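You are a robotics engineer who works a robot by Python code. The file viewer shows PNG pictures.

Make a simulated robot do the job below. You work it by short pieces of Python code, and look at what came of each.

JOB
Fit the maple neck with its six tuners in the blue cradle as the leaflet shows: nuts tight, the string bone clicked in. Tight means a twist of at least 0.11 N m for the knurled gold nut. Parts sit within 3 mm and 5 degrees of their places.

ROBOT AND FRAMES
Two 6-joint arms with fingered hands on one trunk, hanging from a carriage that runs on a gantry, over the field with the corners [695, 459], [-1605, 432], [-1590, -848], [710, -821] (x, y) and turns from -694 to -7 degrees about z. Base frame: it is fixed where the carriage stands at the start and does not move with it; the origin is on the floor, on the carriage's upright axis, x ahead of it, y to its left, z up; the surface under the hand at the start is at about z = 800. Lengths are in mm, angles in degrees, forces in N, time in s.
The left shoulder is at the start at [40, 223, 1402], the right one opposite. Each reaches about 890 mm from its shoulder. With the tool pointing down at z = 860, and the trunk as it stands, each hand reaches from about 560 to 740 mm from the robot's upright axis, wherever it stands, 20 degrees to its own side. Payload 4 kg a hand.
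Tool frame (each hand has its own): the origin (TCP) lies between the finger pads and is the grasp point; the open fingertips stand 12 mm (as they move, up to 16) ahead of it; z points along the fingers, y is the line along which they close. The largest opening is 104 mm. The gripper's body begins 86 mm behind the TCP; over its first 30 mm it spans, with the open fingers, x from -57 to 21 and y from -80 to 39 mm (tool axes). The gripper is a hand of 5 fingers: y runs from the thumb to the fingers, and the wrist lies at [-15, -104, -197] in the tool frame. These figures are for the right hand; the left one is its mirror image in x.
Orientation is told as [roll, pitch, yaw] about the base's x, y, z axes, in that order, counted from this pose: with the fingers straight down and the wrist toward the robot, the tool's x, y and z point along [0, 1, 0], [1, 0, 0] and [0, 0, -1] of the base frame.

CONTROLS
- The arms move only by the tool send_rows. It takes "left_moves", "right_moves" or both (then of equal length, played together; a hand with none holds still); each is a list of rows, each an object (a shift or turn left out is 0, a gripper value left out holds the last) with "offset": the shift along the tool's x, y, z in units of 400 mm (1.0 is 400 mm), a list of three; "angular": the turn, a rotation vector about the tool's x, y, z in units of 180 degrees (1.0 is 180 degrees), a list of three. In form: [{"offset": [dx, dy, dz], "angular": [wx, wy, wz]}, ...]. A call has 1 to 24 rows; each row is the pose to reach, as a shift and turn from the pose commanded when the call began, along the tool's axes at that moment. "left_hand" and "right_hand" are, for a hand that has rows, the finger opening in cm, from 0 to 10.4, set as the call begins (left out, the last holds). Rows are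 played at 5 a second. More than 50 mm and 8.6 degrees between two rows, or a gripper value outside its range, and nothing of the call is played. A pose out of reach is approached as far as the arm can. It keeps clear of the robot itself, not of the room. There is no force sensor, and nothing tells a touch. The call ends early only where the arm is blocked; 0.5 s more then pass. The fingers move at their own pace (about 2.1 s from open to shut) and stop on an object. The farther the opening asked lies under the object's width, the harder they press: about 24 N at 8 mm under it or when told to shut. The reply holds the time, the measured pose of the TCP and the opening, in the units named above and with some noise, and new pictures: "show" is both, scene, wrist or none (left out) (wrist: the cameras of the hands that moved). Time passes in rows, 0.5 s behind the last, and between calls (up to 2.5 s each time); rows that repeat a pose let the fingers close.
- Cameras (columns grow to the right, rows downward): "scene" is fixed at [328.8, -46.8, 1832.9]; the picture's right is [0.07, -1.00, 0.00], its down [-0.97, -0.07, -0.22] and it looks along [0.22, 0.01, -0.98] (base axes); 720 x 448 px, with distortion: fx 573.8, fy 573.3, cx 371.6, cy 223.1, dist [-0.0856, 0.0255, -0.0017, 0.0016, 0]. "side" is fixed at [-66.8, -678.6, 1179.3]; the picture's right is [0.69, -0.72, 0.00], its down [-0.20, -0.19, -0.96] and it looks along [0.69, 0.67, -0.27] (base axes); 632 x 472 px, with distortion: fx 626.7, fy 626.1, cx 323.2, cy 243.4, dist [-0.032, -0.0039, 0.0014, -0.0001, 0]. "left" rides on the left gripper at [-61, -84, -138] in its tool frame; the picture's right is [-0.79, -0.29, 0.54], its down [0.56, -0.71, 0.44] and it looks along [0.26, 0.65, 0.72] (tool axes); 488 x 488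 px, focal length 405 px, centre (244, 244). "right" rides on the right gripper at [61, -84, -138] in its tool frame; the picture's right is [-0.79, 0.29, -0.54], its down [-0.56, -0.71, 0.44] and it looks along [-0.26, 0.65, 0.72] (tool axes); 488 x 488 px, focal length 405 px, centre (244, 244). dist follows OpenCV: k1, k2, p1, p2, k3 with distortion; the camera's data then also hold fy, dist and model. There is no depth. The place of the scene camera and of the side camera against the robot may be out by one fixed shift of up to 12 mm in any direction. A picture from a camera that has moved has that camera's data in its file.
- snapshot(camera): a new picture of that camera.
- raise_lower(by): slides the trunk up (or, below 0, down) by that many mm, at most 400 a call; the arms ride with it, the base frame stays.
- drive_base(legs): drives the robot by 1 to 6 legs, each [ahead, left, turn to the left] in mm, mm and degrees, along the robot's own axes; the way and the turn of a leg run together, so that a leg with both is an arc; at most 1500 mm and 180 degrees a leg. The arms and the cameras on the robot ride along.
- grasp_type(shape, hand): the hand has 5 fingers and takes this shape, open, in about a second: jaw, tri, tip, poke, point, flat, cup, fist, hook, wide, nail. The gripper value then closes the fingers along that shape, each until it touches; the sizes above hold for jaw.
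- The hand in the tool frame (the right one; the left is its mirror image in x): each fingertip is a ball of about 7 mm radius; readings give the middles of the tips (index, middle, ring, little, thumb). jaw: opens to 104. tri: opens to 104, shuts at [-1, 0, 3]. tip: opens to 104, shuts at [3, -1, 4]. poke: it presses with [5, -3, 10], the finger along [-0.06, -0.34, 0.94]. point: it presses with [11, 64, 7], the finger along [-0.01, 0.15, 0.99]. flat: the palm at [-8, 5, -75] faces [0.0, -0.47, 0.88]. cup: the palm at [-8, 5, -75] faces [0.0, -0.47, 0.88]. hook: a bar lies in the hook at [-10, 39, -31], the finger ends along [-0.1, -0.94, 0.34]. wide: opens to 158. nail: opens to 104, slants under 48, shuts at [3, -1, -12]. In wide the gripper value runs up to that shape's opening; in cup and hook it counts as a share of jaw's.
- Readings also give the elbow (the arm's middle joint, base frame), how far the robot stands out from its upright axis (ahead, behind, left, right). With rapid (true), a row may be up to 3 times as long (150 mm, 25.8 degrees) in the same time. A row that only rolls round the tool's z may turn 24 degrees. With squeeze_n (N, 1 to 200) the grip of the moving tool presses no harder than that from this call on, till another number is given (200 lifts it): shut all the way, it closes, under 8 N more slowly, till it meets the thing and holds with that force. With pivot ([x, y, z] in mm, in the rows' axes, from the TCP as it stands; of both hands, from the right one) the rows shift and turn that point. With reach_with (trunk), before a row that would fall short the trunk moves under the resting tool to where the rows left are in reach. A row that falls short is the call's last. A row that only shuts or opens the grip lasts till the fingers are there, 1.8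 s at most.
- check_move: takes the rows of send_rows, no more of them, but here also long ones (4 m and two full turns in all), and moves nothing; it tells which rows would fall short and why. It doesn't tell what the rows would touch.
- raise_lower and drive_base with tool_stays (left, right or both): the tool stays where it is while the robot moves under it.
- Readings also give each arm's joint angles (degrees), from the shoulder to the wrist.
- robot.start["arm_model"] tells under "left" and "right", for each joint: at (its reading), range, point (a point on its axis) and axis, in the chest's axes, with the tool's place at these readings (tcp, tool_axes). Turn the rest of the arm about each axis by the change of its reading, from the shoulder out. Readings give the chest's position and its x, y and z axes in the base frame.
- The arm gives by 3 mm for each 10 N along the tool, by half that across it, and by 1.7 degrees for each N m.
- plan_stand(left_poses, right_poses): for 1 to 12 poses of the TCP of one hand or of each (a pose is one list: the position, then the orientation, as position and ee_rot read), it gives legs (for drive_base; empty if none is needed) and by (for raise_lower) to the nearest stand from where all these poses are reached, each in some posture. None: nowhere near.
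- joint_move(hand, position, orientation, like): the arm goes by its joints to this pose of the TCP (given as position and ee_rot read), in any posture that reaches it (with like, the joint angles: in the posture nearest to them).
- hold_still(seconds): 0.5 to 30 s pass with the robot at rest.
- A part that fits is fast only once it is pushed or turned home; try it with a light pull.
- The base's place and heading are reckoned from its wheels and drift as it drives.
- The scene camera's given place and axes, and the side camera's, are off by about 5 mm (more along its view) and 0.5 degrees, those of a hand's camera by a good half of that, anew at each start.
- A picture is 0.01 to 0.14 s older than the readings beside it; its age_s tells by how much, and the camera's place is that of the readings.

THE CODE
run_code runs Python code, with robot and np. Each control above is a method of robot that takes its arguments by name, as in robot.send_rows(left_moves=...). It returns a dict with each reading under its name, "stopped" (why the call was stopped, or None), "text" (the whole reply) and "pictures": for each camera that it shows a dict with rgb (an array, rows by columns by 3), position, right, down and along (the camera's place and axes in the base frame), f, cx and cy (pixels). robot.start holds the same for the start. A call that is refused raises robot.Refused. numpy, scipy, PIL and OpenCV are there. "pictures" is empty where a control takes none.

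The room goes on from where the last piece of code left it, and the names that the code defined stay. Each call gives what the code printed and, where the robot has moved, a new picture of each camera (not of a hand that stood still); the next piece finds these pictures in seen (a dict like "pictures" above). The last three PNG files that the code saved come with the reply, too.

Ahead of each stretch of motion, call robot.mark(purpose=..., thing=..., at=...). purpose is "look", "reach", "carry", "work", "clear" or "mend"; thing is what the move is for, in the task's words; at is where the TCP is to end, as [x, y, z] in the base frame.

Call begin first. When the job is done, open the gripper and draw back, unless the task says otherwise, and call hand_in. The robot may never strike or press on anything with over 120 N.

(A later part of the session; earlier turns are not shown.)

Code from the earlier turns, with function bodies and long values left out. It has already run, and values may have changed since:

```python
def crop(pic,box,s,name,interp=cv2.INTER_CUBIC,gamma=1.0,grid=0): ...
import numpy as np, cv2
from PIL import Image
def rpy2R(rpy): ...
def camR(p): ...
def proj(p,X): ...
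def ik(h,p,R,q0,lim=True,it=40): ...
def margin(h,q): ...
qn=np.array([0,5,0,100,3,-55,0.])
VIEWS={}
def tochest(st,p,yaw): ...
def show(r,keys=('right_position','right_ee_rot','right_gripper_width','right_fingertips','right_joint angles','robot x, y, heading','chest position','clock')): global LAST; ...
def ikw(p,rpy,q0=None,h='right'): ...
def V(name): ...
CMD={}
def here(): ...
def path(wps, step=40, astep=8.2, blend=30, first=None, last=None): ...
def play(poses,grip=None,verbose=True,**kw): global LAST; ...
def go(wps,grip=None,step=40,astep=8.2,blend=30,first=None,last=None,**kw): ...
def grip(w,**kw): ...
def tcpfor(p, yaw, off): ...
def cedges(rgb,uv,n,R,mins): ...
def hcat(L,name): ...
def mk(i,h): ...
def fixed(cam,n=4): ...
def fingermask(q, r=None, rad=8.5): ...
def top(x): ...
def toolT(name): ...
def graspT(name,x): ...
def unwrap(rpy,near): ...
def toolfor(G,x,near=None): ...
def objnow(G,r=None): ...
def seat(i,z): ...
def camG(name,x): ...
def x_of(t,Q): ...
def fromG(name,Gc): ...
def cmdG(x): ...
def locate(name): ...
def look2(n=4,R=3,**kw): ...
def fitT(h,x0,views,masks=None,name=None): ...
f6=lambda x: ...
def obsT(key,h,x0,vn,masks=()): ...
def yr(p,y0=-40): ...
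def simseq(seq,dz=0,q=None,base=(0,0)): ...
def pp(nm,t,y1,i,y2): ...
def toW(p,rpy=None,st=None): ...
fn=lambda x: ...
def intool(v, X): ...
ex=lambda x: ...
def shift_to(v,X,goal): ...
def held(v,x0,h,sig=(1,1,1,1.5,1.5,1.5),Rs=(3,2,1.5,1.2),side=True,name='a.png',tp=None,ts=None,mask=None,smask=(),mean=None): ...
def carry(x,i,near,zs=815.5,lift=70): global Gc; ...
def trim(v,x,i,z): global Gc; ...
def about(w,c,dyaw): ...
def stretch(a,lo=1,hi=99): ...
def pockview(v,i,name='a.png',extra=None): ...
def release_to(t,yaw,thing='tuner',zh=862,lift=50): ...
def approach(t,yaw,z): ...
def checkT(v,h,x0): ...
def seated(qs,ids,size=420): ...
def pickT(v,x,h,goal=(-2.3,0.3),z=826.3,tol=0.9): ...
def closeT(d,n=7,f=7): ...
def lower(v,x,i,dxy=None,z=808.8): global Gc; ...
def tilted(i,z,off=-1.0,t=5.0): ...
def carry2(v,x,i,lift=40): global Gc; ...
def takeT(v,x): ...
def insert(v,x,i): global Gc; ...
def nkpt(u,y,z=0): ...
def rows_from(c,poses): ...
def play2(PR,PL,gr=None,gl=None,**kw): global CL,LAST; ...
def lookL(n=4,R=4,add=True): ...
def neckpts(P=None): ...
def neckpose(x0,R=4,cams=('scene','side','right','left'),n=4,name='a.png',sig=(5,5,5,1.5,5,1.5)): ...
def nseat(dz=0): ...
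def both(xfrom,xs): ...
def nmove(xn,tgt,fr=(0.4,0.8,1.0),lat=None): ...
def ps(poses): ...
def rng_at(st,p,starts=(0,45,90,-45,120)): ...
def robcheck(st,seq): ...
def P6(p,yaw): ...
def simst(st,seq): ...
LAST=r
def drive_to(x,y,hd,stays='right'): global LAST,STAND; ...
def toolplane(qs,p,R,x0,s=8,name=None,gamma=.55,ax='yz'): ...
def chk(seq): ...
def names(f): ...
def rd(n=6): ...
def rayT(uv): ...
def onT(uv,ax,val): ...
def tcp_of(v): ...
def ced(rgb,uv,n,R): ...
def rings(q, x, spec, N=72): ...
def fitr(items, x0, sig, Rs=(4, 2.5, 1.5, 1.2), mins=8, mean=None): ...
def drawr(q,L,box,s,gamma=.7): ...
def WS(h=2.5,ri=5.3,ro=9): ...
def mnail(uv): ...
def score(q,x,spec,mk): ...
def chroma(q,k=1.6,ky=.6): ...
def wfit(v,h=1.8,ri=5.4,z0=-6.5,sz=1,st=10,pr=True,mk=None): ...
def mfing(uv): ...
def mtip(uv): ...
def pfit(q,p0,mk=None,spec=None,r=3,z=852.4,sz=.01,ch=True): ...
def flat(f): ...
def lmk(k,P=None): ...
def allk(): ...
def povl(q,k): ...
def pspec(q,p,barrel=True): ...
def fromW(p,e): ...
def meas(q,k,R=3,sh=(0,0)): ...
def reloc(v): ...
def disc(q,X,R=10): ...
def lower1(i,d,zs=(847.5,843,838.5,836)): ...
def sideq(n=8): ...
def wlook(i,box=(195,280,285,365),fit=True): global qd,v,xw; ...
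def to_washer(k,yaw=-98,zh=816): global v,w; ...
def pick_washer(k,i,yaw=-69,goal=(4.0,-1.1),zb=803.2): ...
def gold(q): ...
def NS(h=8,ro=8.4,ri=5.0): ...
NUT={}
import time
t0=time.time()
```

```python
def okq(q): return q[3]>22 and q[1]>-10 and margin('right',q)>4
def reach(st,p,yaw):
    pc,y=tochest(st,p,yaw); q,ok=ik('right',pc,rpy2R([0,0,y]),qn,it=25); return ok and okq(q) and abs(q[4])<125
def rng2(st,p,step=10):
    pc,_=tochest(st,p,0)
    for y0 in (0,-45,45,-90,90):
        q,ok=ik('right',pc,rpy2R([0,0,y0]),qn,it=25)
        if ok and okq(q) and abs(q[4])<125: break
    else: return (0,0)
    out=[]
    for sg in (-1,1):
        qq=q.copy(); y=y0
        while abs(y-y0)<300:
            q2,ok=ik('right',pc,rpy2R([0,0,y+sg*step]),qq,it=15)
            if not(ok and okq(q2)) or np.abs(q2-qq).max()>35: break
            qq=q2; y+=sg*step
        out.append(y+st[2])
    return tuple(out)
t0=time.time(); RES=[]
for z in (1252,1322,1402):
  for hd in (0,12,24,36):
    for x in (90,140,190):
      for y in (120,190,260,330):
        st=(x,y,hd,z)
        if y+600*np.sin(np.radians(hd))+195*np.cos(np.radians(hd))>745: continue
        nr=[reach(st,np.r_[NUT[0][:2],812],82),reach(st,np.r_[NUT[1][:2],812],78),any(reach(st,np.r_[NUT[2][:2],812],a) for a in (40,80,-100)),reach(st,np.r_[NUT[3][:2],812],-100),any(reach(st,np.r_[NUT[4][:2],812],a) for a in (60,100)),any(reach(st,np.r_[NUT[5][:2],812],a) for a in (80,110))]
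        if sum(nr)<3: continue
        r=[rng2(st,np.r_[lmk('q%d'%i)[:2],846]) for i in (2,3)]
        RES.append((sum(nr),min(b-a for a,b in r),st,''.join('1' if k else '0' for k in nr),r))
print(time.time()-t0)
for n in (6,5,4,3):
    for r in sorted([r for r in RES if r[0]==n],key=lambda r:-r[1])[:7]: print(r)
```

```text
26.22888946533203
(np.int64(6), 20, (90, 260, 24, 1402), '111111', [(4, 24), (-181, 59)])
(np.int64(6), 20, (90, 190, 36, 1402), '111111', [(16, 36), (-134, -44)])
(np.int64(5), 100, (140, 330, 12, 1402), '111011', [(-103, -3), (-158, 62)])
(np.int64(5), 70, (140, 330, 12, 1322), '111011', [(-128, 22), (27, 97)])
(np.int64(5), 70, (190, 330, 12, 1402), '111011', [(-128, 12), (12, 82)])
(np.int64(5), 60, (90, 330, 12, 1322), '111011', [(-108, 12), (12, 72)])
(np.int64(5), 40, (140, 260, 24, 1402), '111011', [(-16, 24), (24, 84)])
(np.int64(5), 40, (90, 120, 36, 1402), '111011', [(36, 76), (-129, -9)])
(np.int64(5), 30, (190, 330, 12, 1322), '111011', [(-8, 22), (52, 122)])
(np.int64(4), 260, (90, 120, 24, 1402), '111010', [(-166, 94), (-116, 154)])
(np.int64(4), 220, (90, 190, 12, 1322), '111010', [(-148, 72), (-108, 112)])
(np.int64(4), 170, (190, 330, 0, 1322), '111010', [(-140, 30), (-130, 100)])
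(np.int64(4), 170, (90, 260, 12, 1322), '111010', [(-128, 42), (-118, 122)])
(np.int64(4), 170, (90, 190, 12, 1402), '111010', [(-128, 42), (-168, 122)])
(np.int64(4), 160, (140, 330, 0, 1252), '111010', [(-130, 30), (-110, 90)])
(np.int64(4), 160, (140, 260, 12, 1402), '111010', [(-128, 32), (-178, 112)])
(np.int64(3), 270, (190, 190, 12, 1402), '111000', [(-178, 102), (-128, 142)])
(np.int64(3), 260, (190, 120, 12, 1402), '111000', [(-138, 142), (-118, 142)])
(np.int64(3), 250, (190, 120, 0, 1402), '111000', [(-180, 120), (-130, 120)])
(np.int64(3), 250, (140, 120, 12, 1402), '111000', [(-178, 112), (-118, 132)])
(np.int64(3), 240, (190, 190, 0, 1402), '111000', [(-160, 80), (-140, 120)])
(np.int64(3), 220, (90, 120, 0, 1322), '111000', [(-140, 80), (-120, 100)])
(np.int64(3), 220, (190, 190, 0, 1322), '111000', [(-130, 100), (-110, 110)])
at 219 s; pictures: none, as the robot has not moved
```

```python
g=here(); robot.mark(purpose='clear',thing='washer',at=[float(g[0]),float(g[1])+20,880])
grip(2.4)
go([np.r_[g[:2],858,g[3:]],np.r_[g[:2]+[-5,25],882,0,0,-58]],first=10,blend=12)
r=robot.grasp_type(shape='tri',hand='right'); show(r)
qd=sideq(8); u=proj(qd,[596,-291,838])[0].astype(int); b=crop(qd,(u[0]-90,u[1]-75,u[0]+60,u[1]+30),8,'b.png',gamma=.8)
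v=look2()
for yw in (40,60,80): print(yw,chk([np.r_[540,-60,875,0,0,10],np.r_[NUT[4][:2],860,0,0,yw],np.r_[NUT[4][:2],811,0,0,yw]])[:150])
```

```text
t220.1 rows1 cmd [ 571.92 -254.45  828.7     0.      0.    -69.  ] err [-1.7   0.17  1.2 ] [-0.28 -0.11 -0.2 ] w 25.9 tips [[8.3, 17.9, -12.4], [-9.7, -4.8, -47.3], [0.5, -22.7, -12.2]] chest [122.4, 303.0, 1402.1] m 52.8
t221.6 rows5 cmd [ 566.92 -229.45  882.      0.      0.    -58.  ] err [-0.76  0.08  2.2 ] [-0.33  0.15  0.1 ] w 24.9 tips [[8.3, 17.9, -12.4], [-10.0, -4.1, -47.0], [0.3, -19.2, -13.0]] chest [122.5, 302.8, 1402.1] m 43.3
stopped: None | position [566.9, -229.7, 884.0] | ee_rot [-0.3, -0.2, -57.9] | gripper_width 99.1 | fingertips [[10.6, 56.5, 4.1], [-9.8, 52.6, 5.0], [-26.1, -7.2, -55.9], [-42.3, -9.5, -62.5], [0.5, -58.1, 2.1]] | joint angles [-22.9, 45.4, 0.0, 94.3, 4.3, -64.5, 89.0] | robot x, y, heading [123.6, 304.2, 12.1] | chest position [122.4, 302.8, 1402.1] | clock 222.5
v73 ['q0', 'q1'] res 0.43 [-0.15  1.53  0.08  0.01  0.01  0.04]
40 every row is in reach
60 every row is in reach
80 every row is in reach
at 223 s; pictures: scene, right, side, b.png
```

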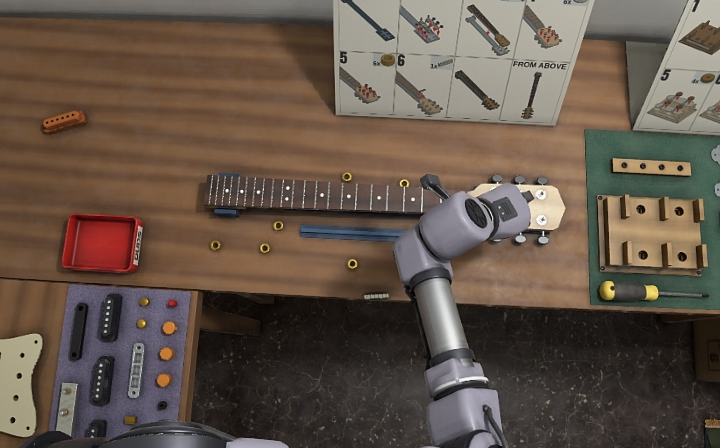

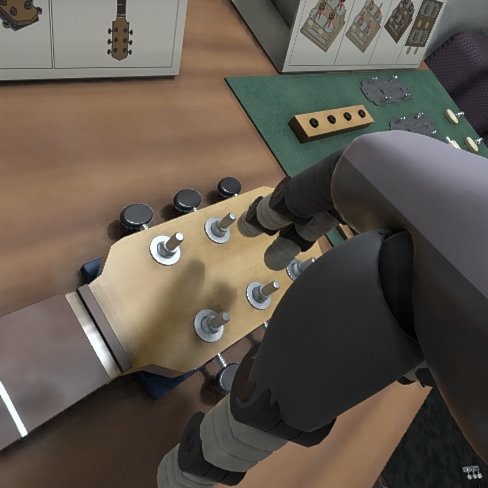

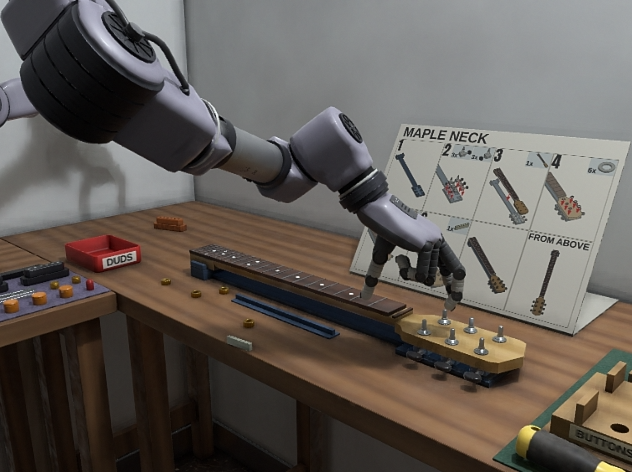

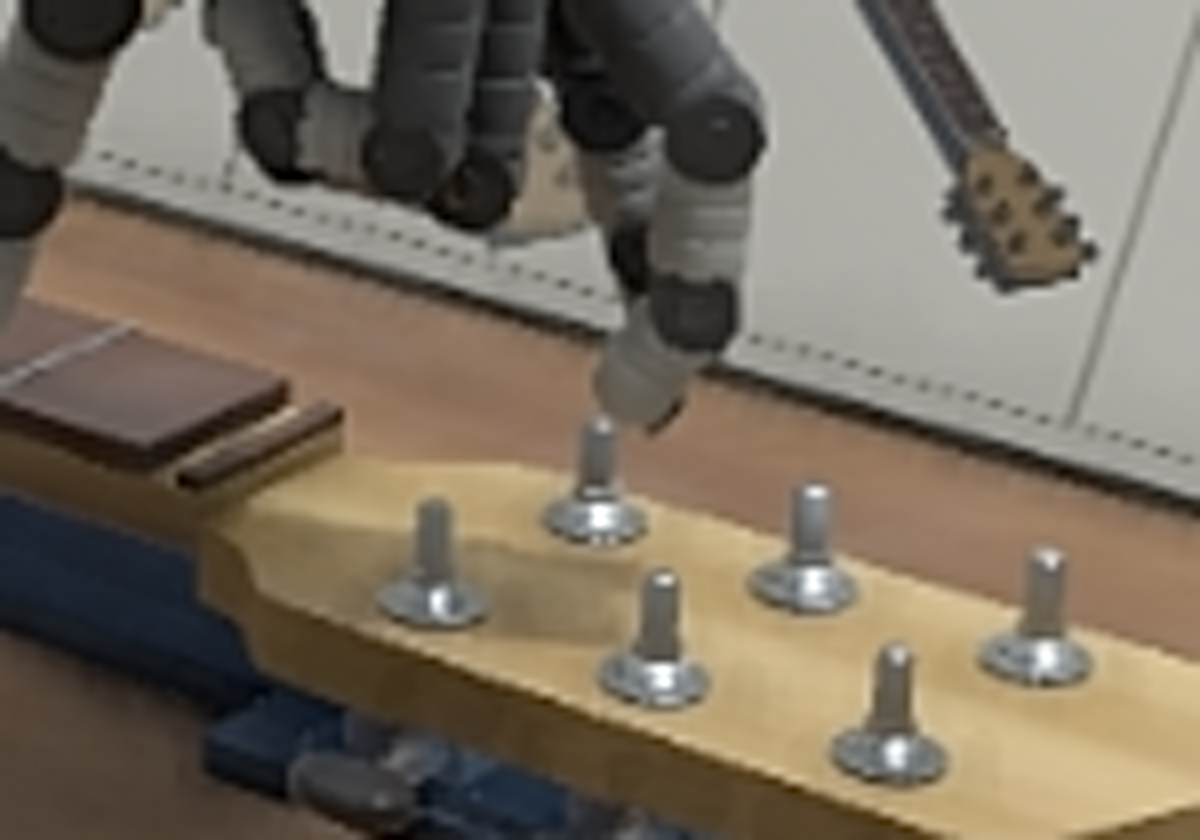

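```python
print([(k,x['cam']) for k,x in VIEWS.items() if x['cam'] not in('right',)])
hcat([crop(V(n),(190,140,370,420),2.5,None,gamma=.7,grid=20) for n in ('v20','v21','v22')],'a.png')
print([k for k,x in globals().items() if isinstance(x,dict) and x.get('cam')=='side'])
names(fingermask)
```

```text
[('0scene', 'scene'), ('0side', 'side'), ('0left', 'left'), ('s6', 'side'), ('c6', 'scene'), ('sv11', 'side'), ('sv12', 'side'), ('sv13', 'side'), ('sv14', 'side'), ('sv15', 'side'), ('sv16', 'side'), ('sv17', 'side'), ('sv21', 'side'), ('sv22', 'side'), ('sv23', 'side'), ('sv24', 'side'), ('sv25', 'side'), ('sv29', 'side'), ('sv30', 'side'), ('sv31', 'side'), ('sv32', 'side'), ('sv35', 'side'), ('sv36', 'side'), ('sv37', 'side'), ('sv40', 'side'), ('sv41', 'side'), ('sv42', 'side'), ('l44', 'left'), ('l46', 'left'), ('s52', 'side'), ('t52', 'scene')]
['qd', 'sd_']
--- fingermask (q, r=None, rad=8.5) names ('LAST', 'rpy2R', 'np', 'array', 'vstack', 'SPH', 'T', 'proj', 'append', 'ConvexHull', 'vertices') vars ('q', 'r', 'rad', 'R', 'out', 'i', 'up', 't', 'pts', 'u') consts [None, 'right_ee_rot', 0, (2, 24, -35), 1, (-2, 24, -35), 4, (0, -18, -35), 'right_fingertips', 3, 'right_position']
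at 223 s; pictures: a.png
```

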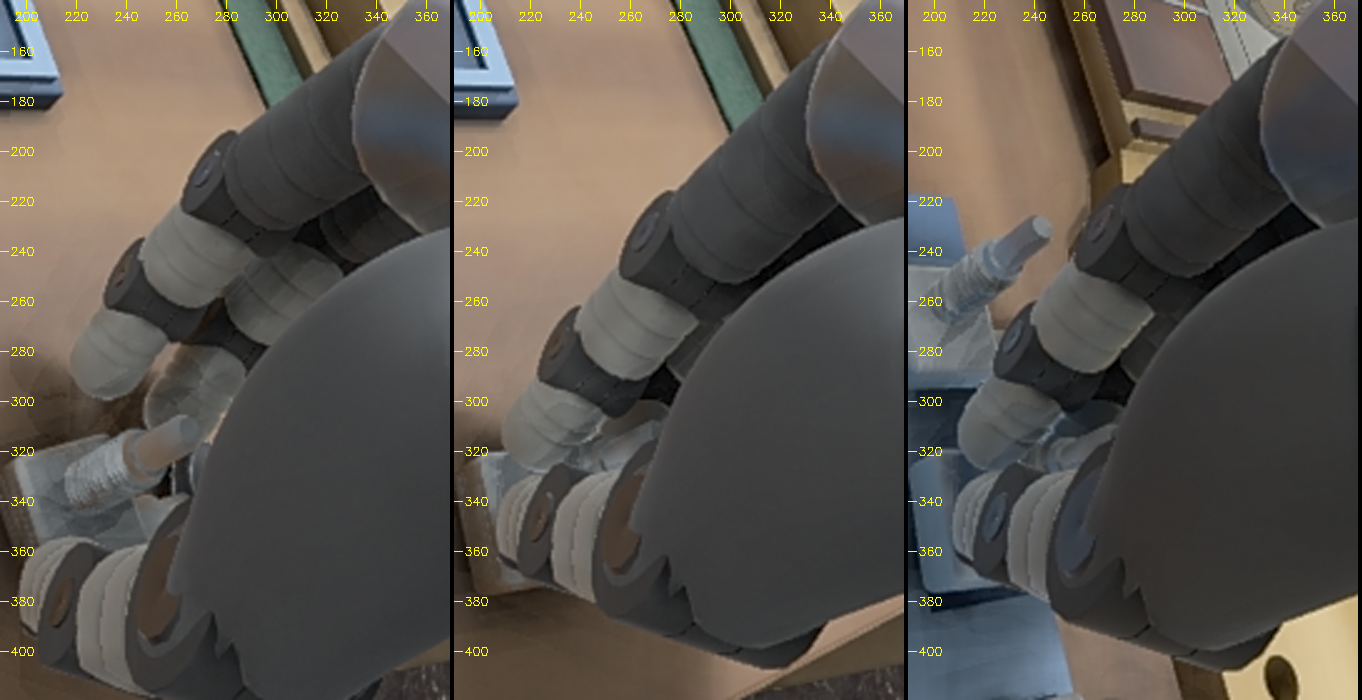

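```python
A=[]
for n in ('v11','v12','v13','v14','v15','v16','v17','v21','v22','v23','v24','v25','v29','v30','v31','v32','v35','v36','v37','v40','v41','v42'):
    print(n,np.round(VIEWS[n]['tcp']),np.round(VIEWS[n]['rot']),end=' | ')
for n in ('v13','v16'):
    t,R=tcp_of(n); A.append(toolplane(V('s'+n),t,R,-8,s=4.6))
hcat(A,'a.png')
```

```text
v11 [ 615. -411.  826.] [  -0.    0. -125.] | v12 [ 614. -248.  838.] [-1. -4. 53.] | v13 [ 616. -248.  837.] [-2. -3. 54.] | v14 [ 618. -251.  834.] [-2. -3. 54.] | v15 [ 617. -249.  834.] [-2. -3. 55.] | v16 [ 617. -248.  835.] [-4.  5. 55.] | v17 [ 618. -248.  836.] [-4.  5. 55.] | v21 [ 471. -323.  826.] [  0.  -0. -43.] | v22 [ 615. -288.  840.] [-2. -2. 54.] | v23 [ 618. -290.  837.] [-3. -2. 57.] | v24 [ 619. -290.  835.] [-3. -2. 57.] | v25 [ 618. -289.  834.] [-3. -2. 57.] | v29 [ 527. -209.  827.] [-0.  0. 52.] | v30 [ 574. -329.  842.] [-0.  8. 42.] | v31 [ 573. -332.  837.] [-0.  2. 45.] | v32 [ 572. -331.  834.] [-1. -1. 46.] | v35 [ 505. -157.  825.] [ 0. -0. 42.] | v36 [ 573. -288.  841.] [ 1.  7. 54.] | v37 [ 570. -290.  834.] [-3. -2. 60.] | v40 [ 480. -111.  824.] [ 0.  0. 42.] | v41 [ 570. -247.  842.] [-2.  7. 44.] | v42 [ 569. -249.  832.] [-3. -1. 43.] |
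at 223 s; pictures: a.png
```

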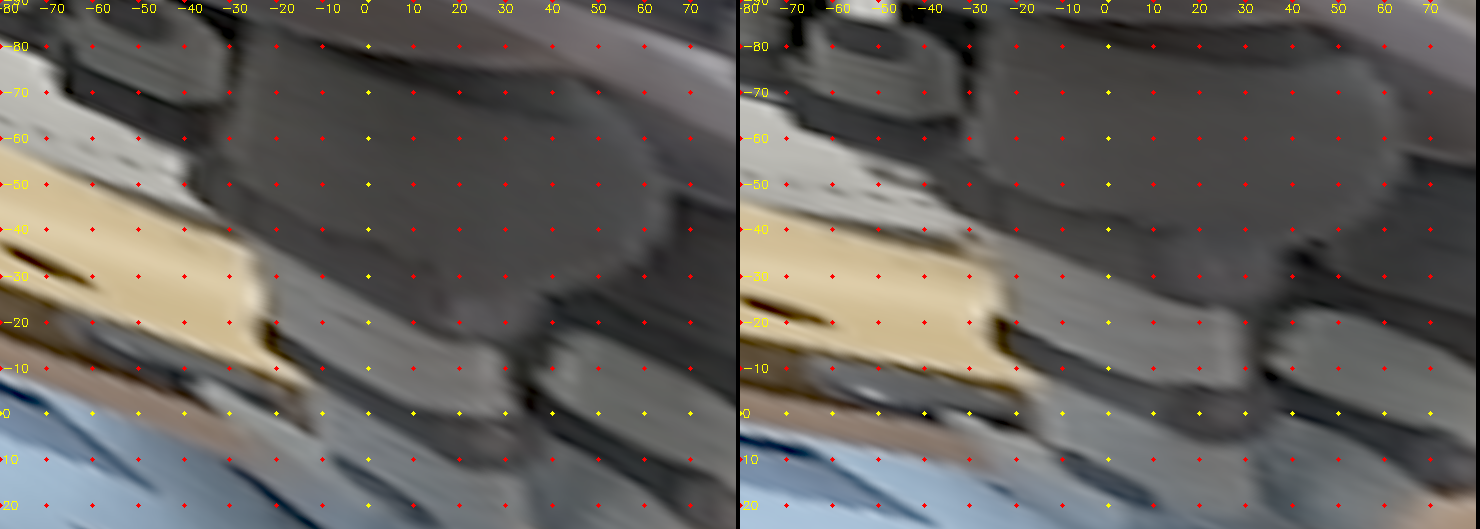

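```python
t,R=tcp_of('v21'); a=toolplane(V('sv21'),t,R,-10,s=8); Image.fromarray(a).save('a.png')
```

```text
at 223 s; pictures: a.png
```

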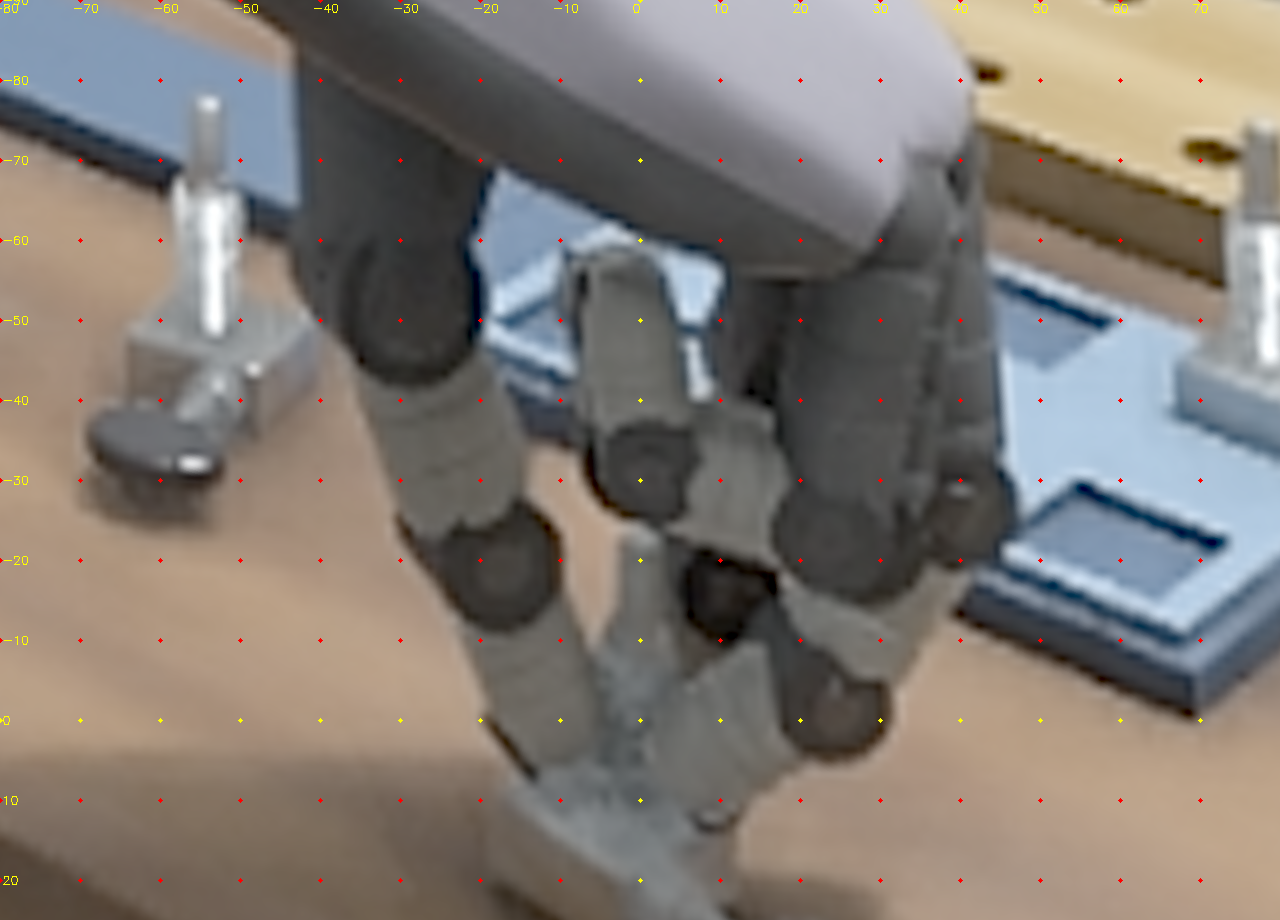

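```python
def nfit(v,k,mk=None,pr=True):
    q=gold(V(v)); C=[]
    for dx in np.arange(-3,3.1,.5):
        for dy in np.arange(-3,3.1,.5):
            x=np.r_[NUT[k][:2]+[dx,dy],808.0,0,0,0]; C.append((score(q,x,NS(),mk),x))
    x,sd,e=fitr([(q,NS(),mk)],max(C,key=lambda c:c[0])[1],[3,3,.01,.01,.01,1],Rs=(2.5,1.5,1.2))
    if pr: print('nut',x[:3],sd[:2],e,'in tool',intool(v,x[:3]))
    return x
def tipmask(v,rad=8):
    t,R=tcp_of(v); q=V(v); T=np.array(LAST['right_fingertips']); img=np.zeros((488,488),np.uint8)
    def seg(a,b,ra,rb):
        for s in np.linspace(0,1,8):
            X=t+R@(a+(b-a)*s); c=(X-q['position'])@camR(q); u=proj(q,X)[0]; cv2.circle(img,(int(round(u[0])),int(round(u[1]))),int(round((ra+(rb-ra)*s)*q['f']/c[2]*1.03)),1,-1)
    seg(T[0],T[0]+[2,11,-13],rad,rad+1); seg(T[0]+[2,11,-13],T[0]+[3,20,-36],rad+1,rad+2); seg(T[1],T[1]+[0,13,-11],rad,rad+1)
    seg(T[4],T[4]+[1,-8,-23],rad,rad+2.5); seg(T[4]+[1,-8,-23],T[4]+[3,-16,-55],rad+2.5,rad+5); img[225:,290:]=1; img[300:,268:]=1
    return lambda uv: img[np.clip(np.round(uv[:,1]).astype(int),0,487),np.clip(np.round(uv[:,0]).astype(int),0,487)]>0
GN=np.array([-1.6,-1.0,0])
def to_nut(k,yaw,wps,zh=824,w=2.6):
    global v,xnut
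    p=tcpfor(NUT[k],yaw,GN)
    P=list(path(wps+[np.r_[p[:2],zh+25,0,0,yaw],np.r_[p[:2],zh,0,0,yaw]],blend=20,last=8)); t=chk(P[:24]); print(len(P),t)
    if 'every row' not in t: return
    robot.mark(purpose='reach',thing='knurled gold nut',at=[float(p[0]),float(p[1]),zh])
    play(P,grip=w); nutlook(k)
def nutlook(k):
    global v,xnut
    v=look2(); mk=tipmask(v); xnut=nfit(v,k,mk); print('tcp-cmd',tcp_of(v)[0]-CMD['p'])
    a=drawr(V(v),[(xnut,NS(),mk)],(160,250,300,400),5)
    qd=sideq(6); u=proj(qd,xnut[:3])[0].astype(int); b=drawr(qd,[(xnut,NS(),None)],(u[0]-35,u[1]-45,u[0]+35,u[1]+20),11); hcat([a,b],'a.png')
to_nut(4,55,[np.r_[520,40,875,0,0,35]])
```

```text
18 every row is in reach
t226.5 rows18 cmd [495.74 158.99 824.     0.     0.    55.  ] err [-0.11  0.26  0.9 ] [-0.25  0.17  0.1 ] w 27.4 tips [[6.9, 19.7, 3.3], [-10.5, 20.0, 3.6], [-0.1, -21.3, 3.3]] chest [122.4, 302.9, 1402.1] m 26.0
v74 [] res None [0. 0. 0. 0. 0. 0.]
nut [497.43 157.21 808.  ] [0.07 0.1 ] (26, 0.21) in tool [-2.19  1.2  16.67]
tcp-cmd [-0.75 -1.47  0.68]
at 227 s; pictures: scene, right, side, a.png
```

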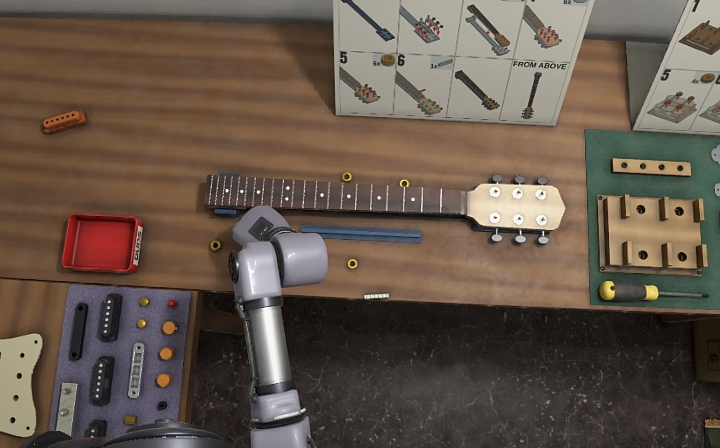

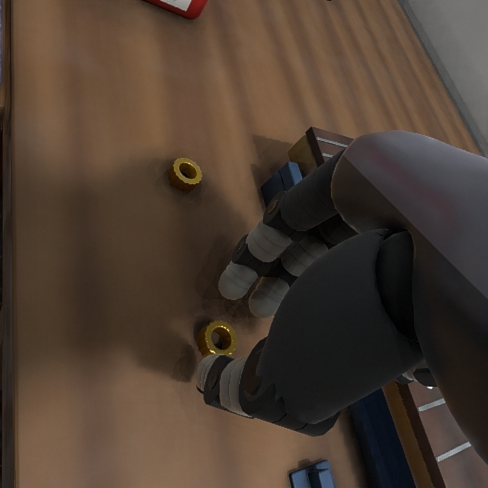

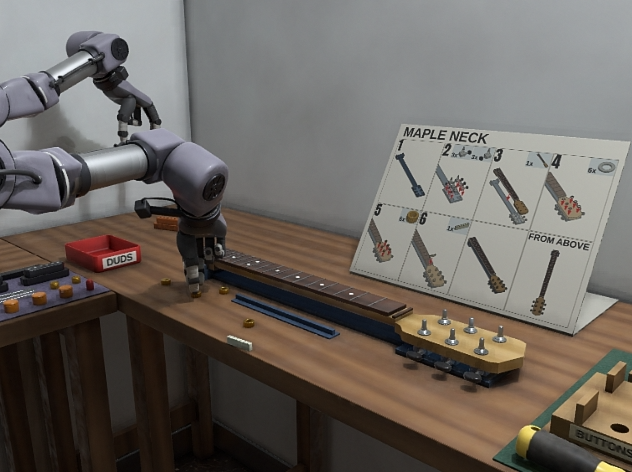

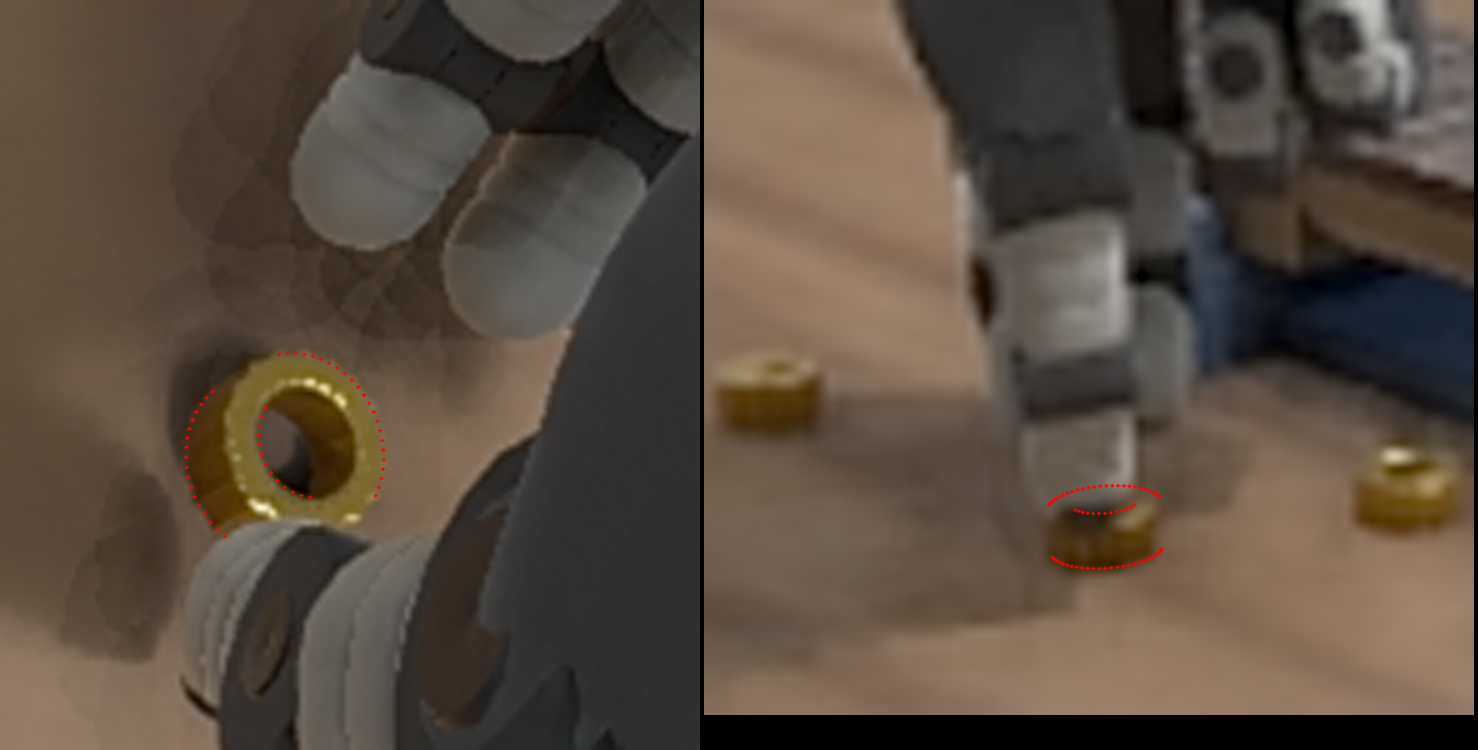

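```python
GN=np.array([-1.8,.6,0])
def grab_nut(zb=810.2,sq=7):
    g=here()+shift_to(v,xnut[:3],GN[:2]); dz=tcp_of(v)[0][2]-CMD['p'][2]
    robot.mark(purpose='reach',thing='knurled gold nut',at=[float(g[0]),float(g[1]),811])
    play([np.r_[g[:2],z,g[3:]] for z in (818,812.5,zb)])
    grip(0,squeeze_n=sq)
grab_nut(); nutlook(4); print(LAST['right_fingertips'])
```

```text
in tool [-2.19  1.2  16.67] shift [0.66 0.27 0.  ]
t227.6 rows3 cmd [496.4  159.26 810.2    0.     0.    55.  ] err [-0.17 -0.61  2.4 ] [-0.16  0.11  0.1 ] w 27.6 tips [[6.9, 19.7, 3.3], [-10.5, 20.0, 3.6], [-0.1, -21.3, 3.3]] chest [122.4, 302.7, 1402.2] m 27.5
t228.3 rows1 cmd [496.4  159.26 810.2    0.     0.    55.  ] err [-0.57 -2.01  1.2 ] [-0.25  0.17  0.1 ] w 17.3 tips [[6.8, 13.8, 4.9], [-10.4, 14.8, 4.6], [1.4, -19.5, 2.1]] chest [122.9, 302.8, 1402.6] m 27.4
v75 [] res None [0. 0. 0. 0. 0. 0.]
nut [498.95 158.63 808.  ] [0.08 0.12] (20, 0.17) in tool [-1.96  1.66  4.78]
tcp-cmd [ 0.   -0.84  2.59]
[[6.8, 13.8, 4.9], [-10.4, 14.8, 4.6], [-25.8, -7.0, -54.4], [-42.0, -10.8, -61.1], [1.4, -19.5, 2.1]]
at 228 s; pictures: scene, right, side, a.png
```

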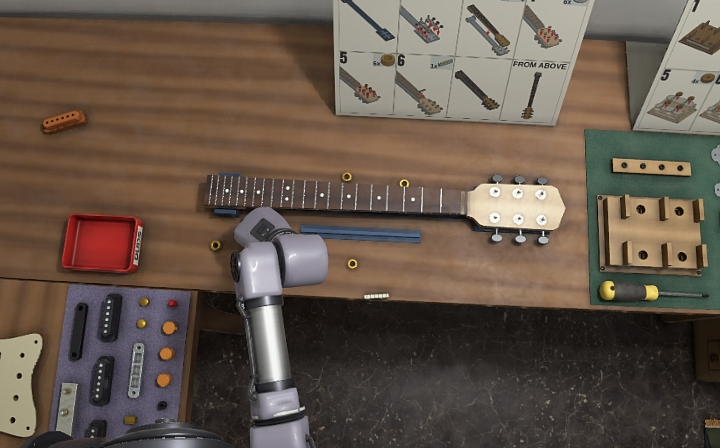

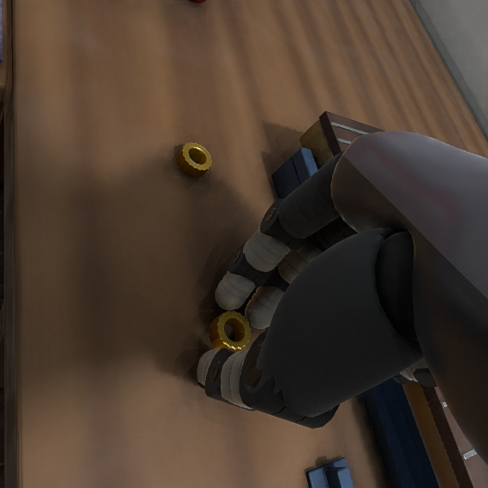

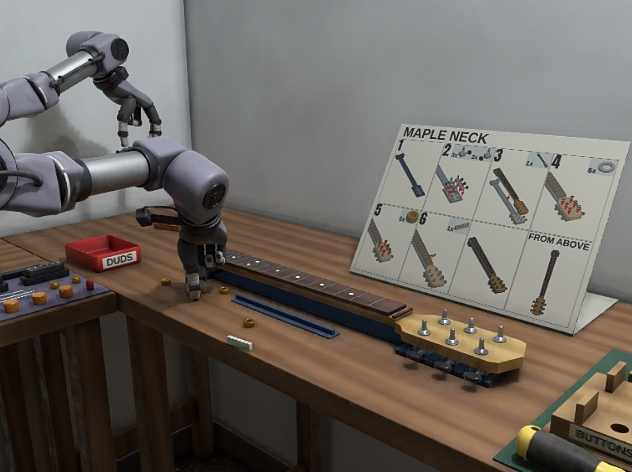

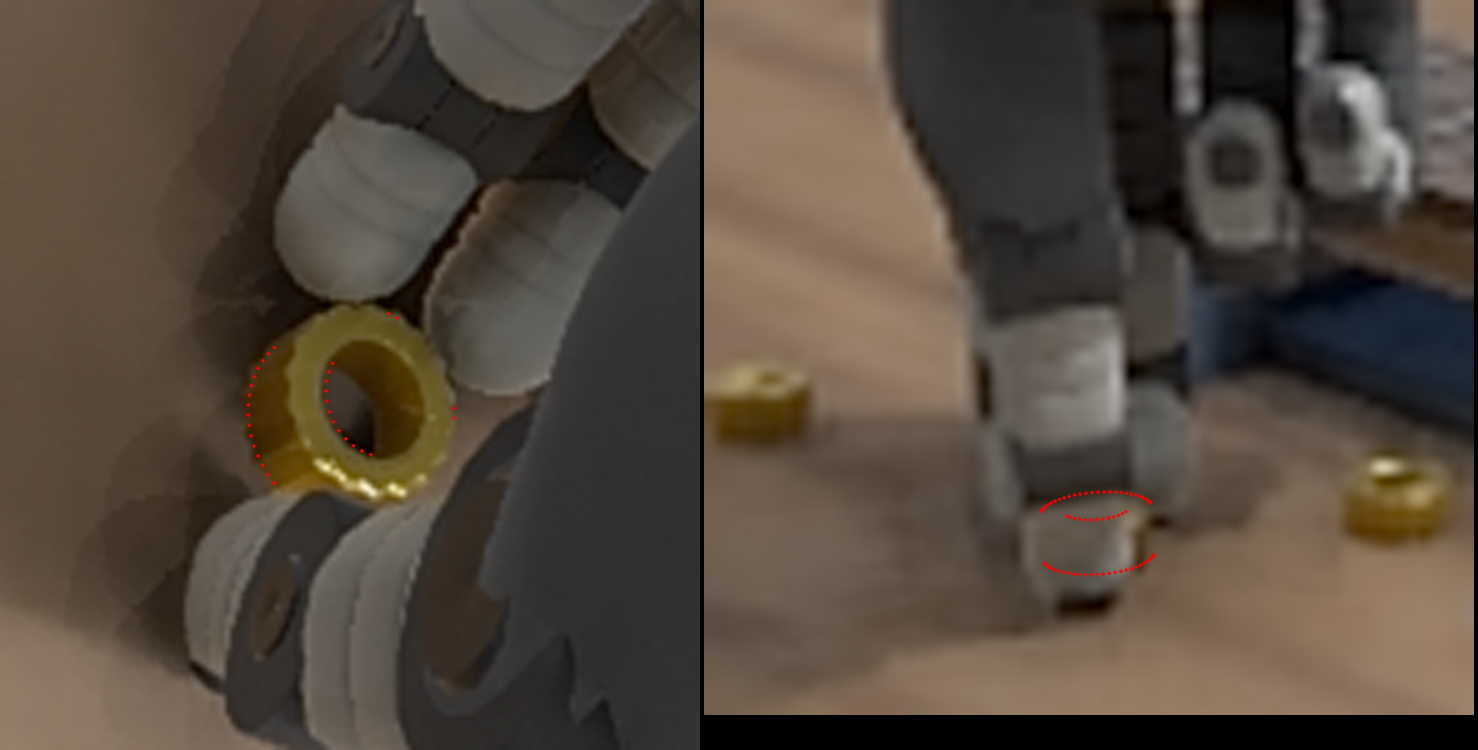

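```python
g=here(); play([np.r_[g[:2],z,g[3:]] for z in (812,813,813)]); nutlook(4); print(LAST['right_fingertips'])
```

```text
t229.4 rows3 cmd [496.4  159.26 813.     0.     0.    55.  ] err [-0.77  0.19  0.7 ] [-0.22  0.03  0.1 ] w 9.7 tips [[5.6, 8.7, 3.0], [-9.3, 10.1, 3.3], [0.6, -13.8, 2.3]] chest [123.0, 303.2, 1402.6] m 27.4
v76 [] res None [0. 0. 0. 0. 0. 0.]
nut [498.74 157.21 808.  ] [0.19 0.26] (12, 0.19) in tool [-4.1   0.55  6.42]
tcp-cmd [-1.34 -0.13  1.41]
[[5.6, 8.7, 3.0], [-9.3, 10.1, 3.3], [-26.0, -7.2, -60.4], [-42.4, -9.7, -64.3], [0.6, -13.8, 2.3]]
at 229 s; pictures: scene, right, side, a.png
```

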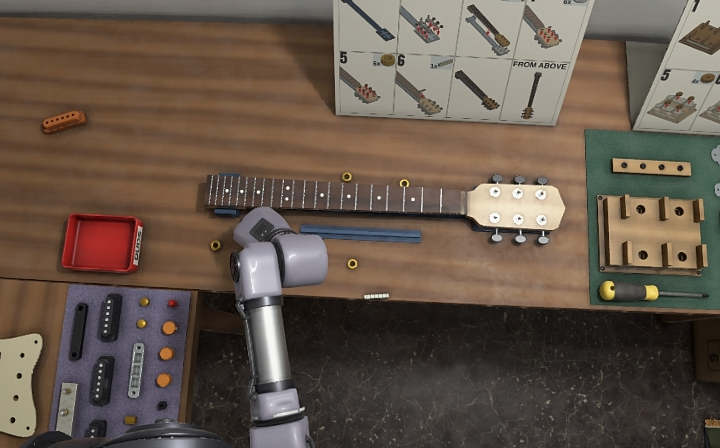

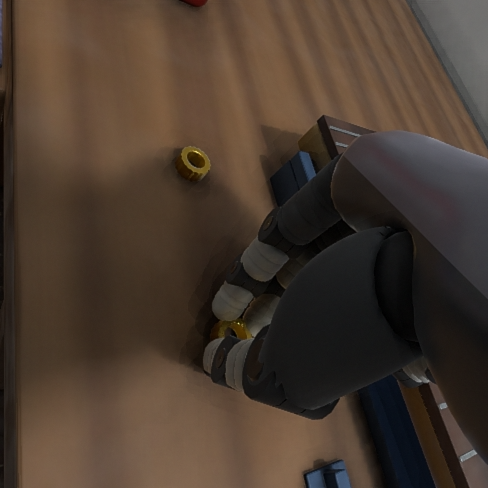

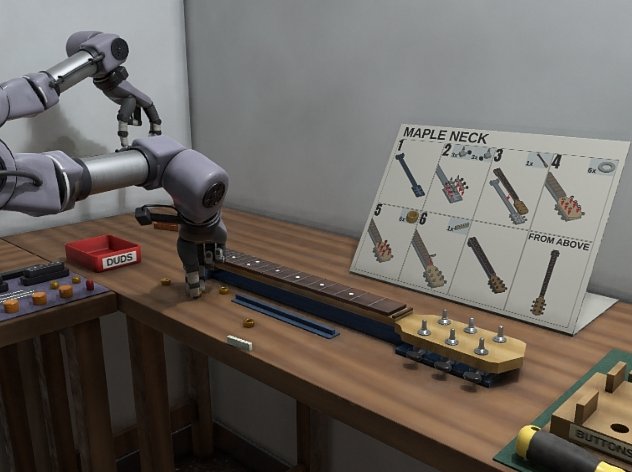

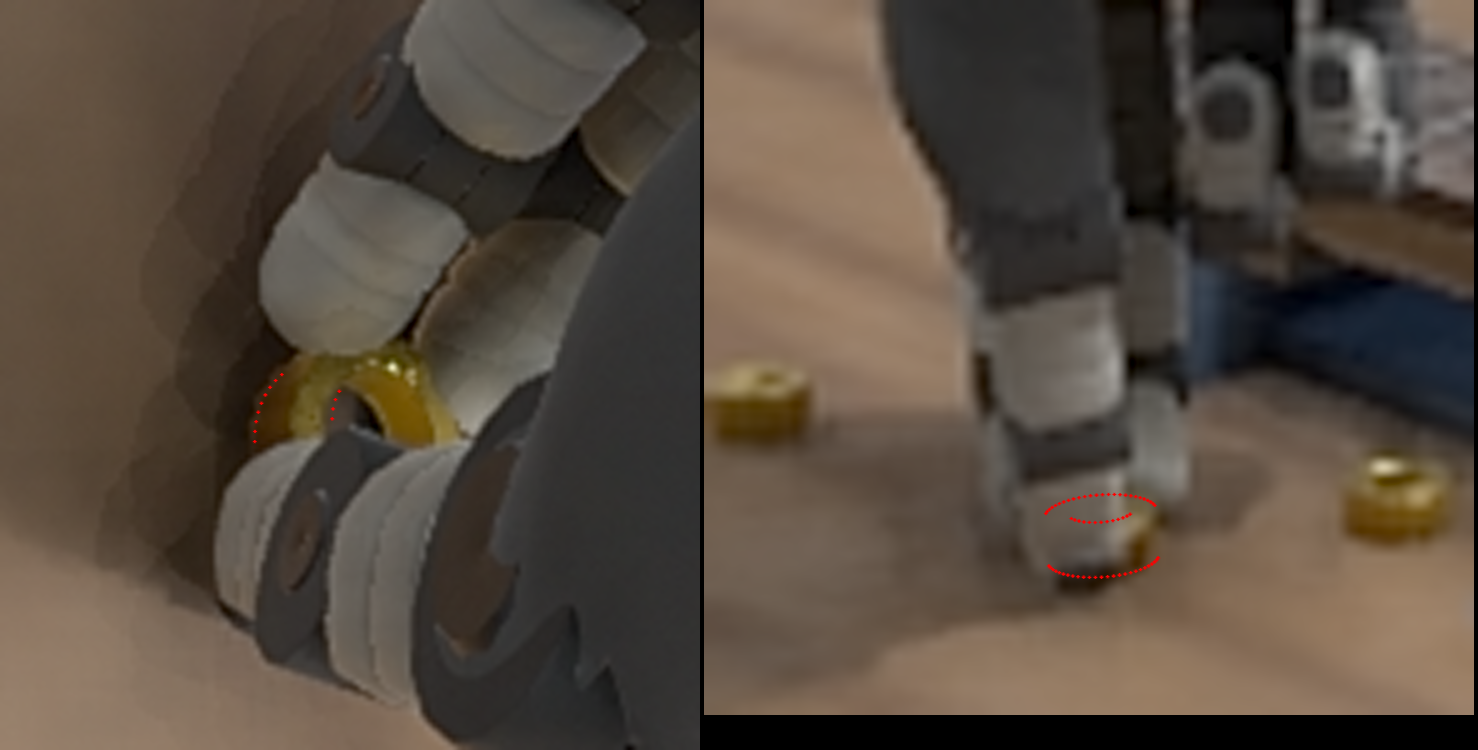

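```python
g=here(); robot.mark(purpose='mend',thing='knurled gold nut',at=[float(g[0]),float(g[1]),811.5])
grip(2.2)
play([np.r_[g[:2]+[.5,0],z,g[3:]] for z in (811,810)])
play([here(),here(),here()],grip=0,squeeze_n=9)
nutlook(4); print(LAST['right_fingertips'])
```

```text
t230.8 rows1 cmd [496.4  159.26 813.     0.     0.    55.  ] err [-0.67  0.29  0.3 ] [-0.22  0.03  0.1 ] w 22.0 tips [[7.0, 18.1, 4.1], [-9.8, 18.2, 3.8], [0.0, -18.9, 3.1]] chest [123.0, 303.2, 1402.6] m 27.5
t231.4 rows2 cmd [496.9  159.26 810.     0.     0.    55.  ] err [-1.47 -0.71  2.  ] [-0.22  0.03  0.1 ] w 22.5 tips [[7.0, 18.1, 4.1], [-9.8, 18.2, 3.8], [0.0, -18.9, 3.1]] chest [123.0, 303.1, 1402.7] m 27.5
t233.1 rows3 cmd [496.9  159.26 810.     0.     0.    55.  ] err [-1.47 -1.21  2.  ] [-0.36  0.01  0.1 ] w 7.8 tips [[6.2, 9.1, 4.0], [-10.1, 9.6, 4.5], [0.0, -13.8, 3.0]] chest [123.0, 302.9, 1402.6] m 27.5
v77 [] res None [0. 0. 0. 0. 0. 0.]
nut [496.61 154.84 808.  ] [0.22 0.3 ] (7, 0.21) in tool [-2.9  -1.28  3.88]
tcp-cmd [-1.91 -1.69  1.87]
[[6.2, 9.1, 4.0], [-10.1, 9.6, 4.5], [-26.2, -7.0, -59.7], [-41.8, -9.5, -65.1], [0.0, -13.8, 3.0]]
at 233 s; pictures: scene, side, a.png
```

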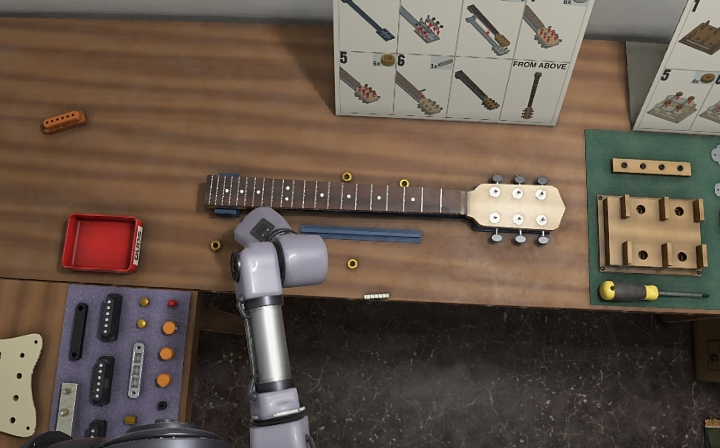

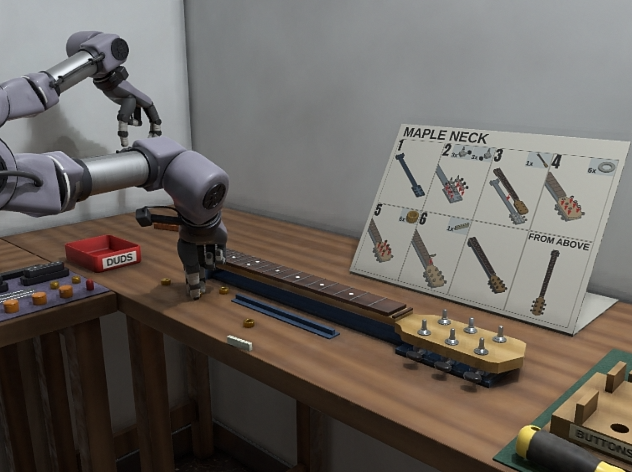

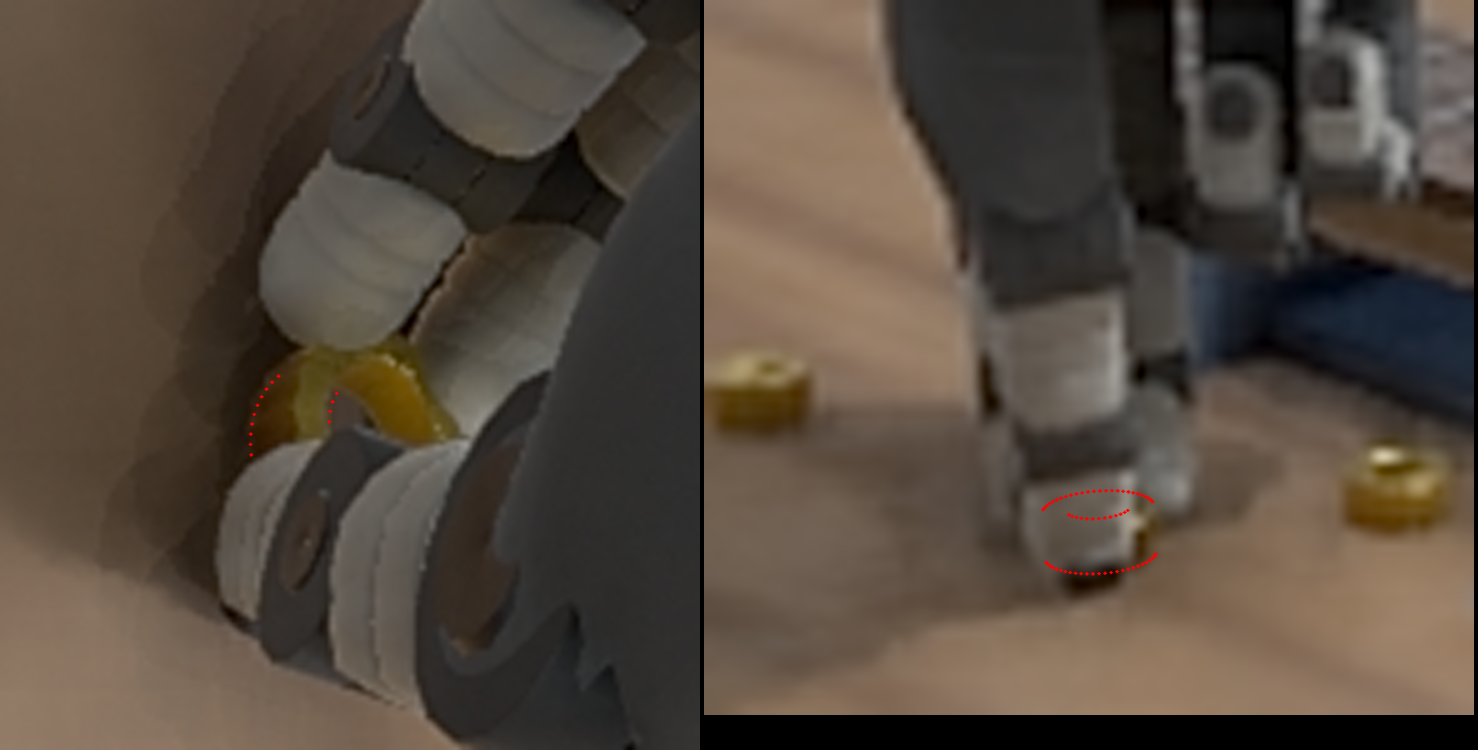

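```python
A=[]
for n,xy in (('v75',(-2.0,1.6,4.3)),('v77',(-2.4,-1.2,3.9))):
    t,R=tcp_of(n); x=np.r_[t+R@np.array(xy),0,0,0]; q=V(n)
    sp=[(8.4,-.2,'all'),(8.4,-7.7,'near'),(5,0,'all'),(5,-8,'far',50)]
    A.append(drawr(q,[(x,sp,None)],(200,290,275,365),9.5,gamma=.55))
hcat(A,'a.png')
hcat([crop(V('v77'),(200,290,275,365),9.5,None,gamma=.5),crop(V('v76'),(200,290,275,365),9.5,None,gamma=.5)],'b.png')
```

```text
at 233 s; pictures: a.png, b.png
```

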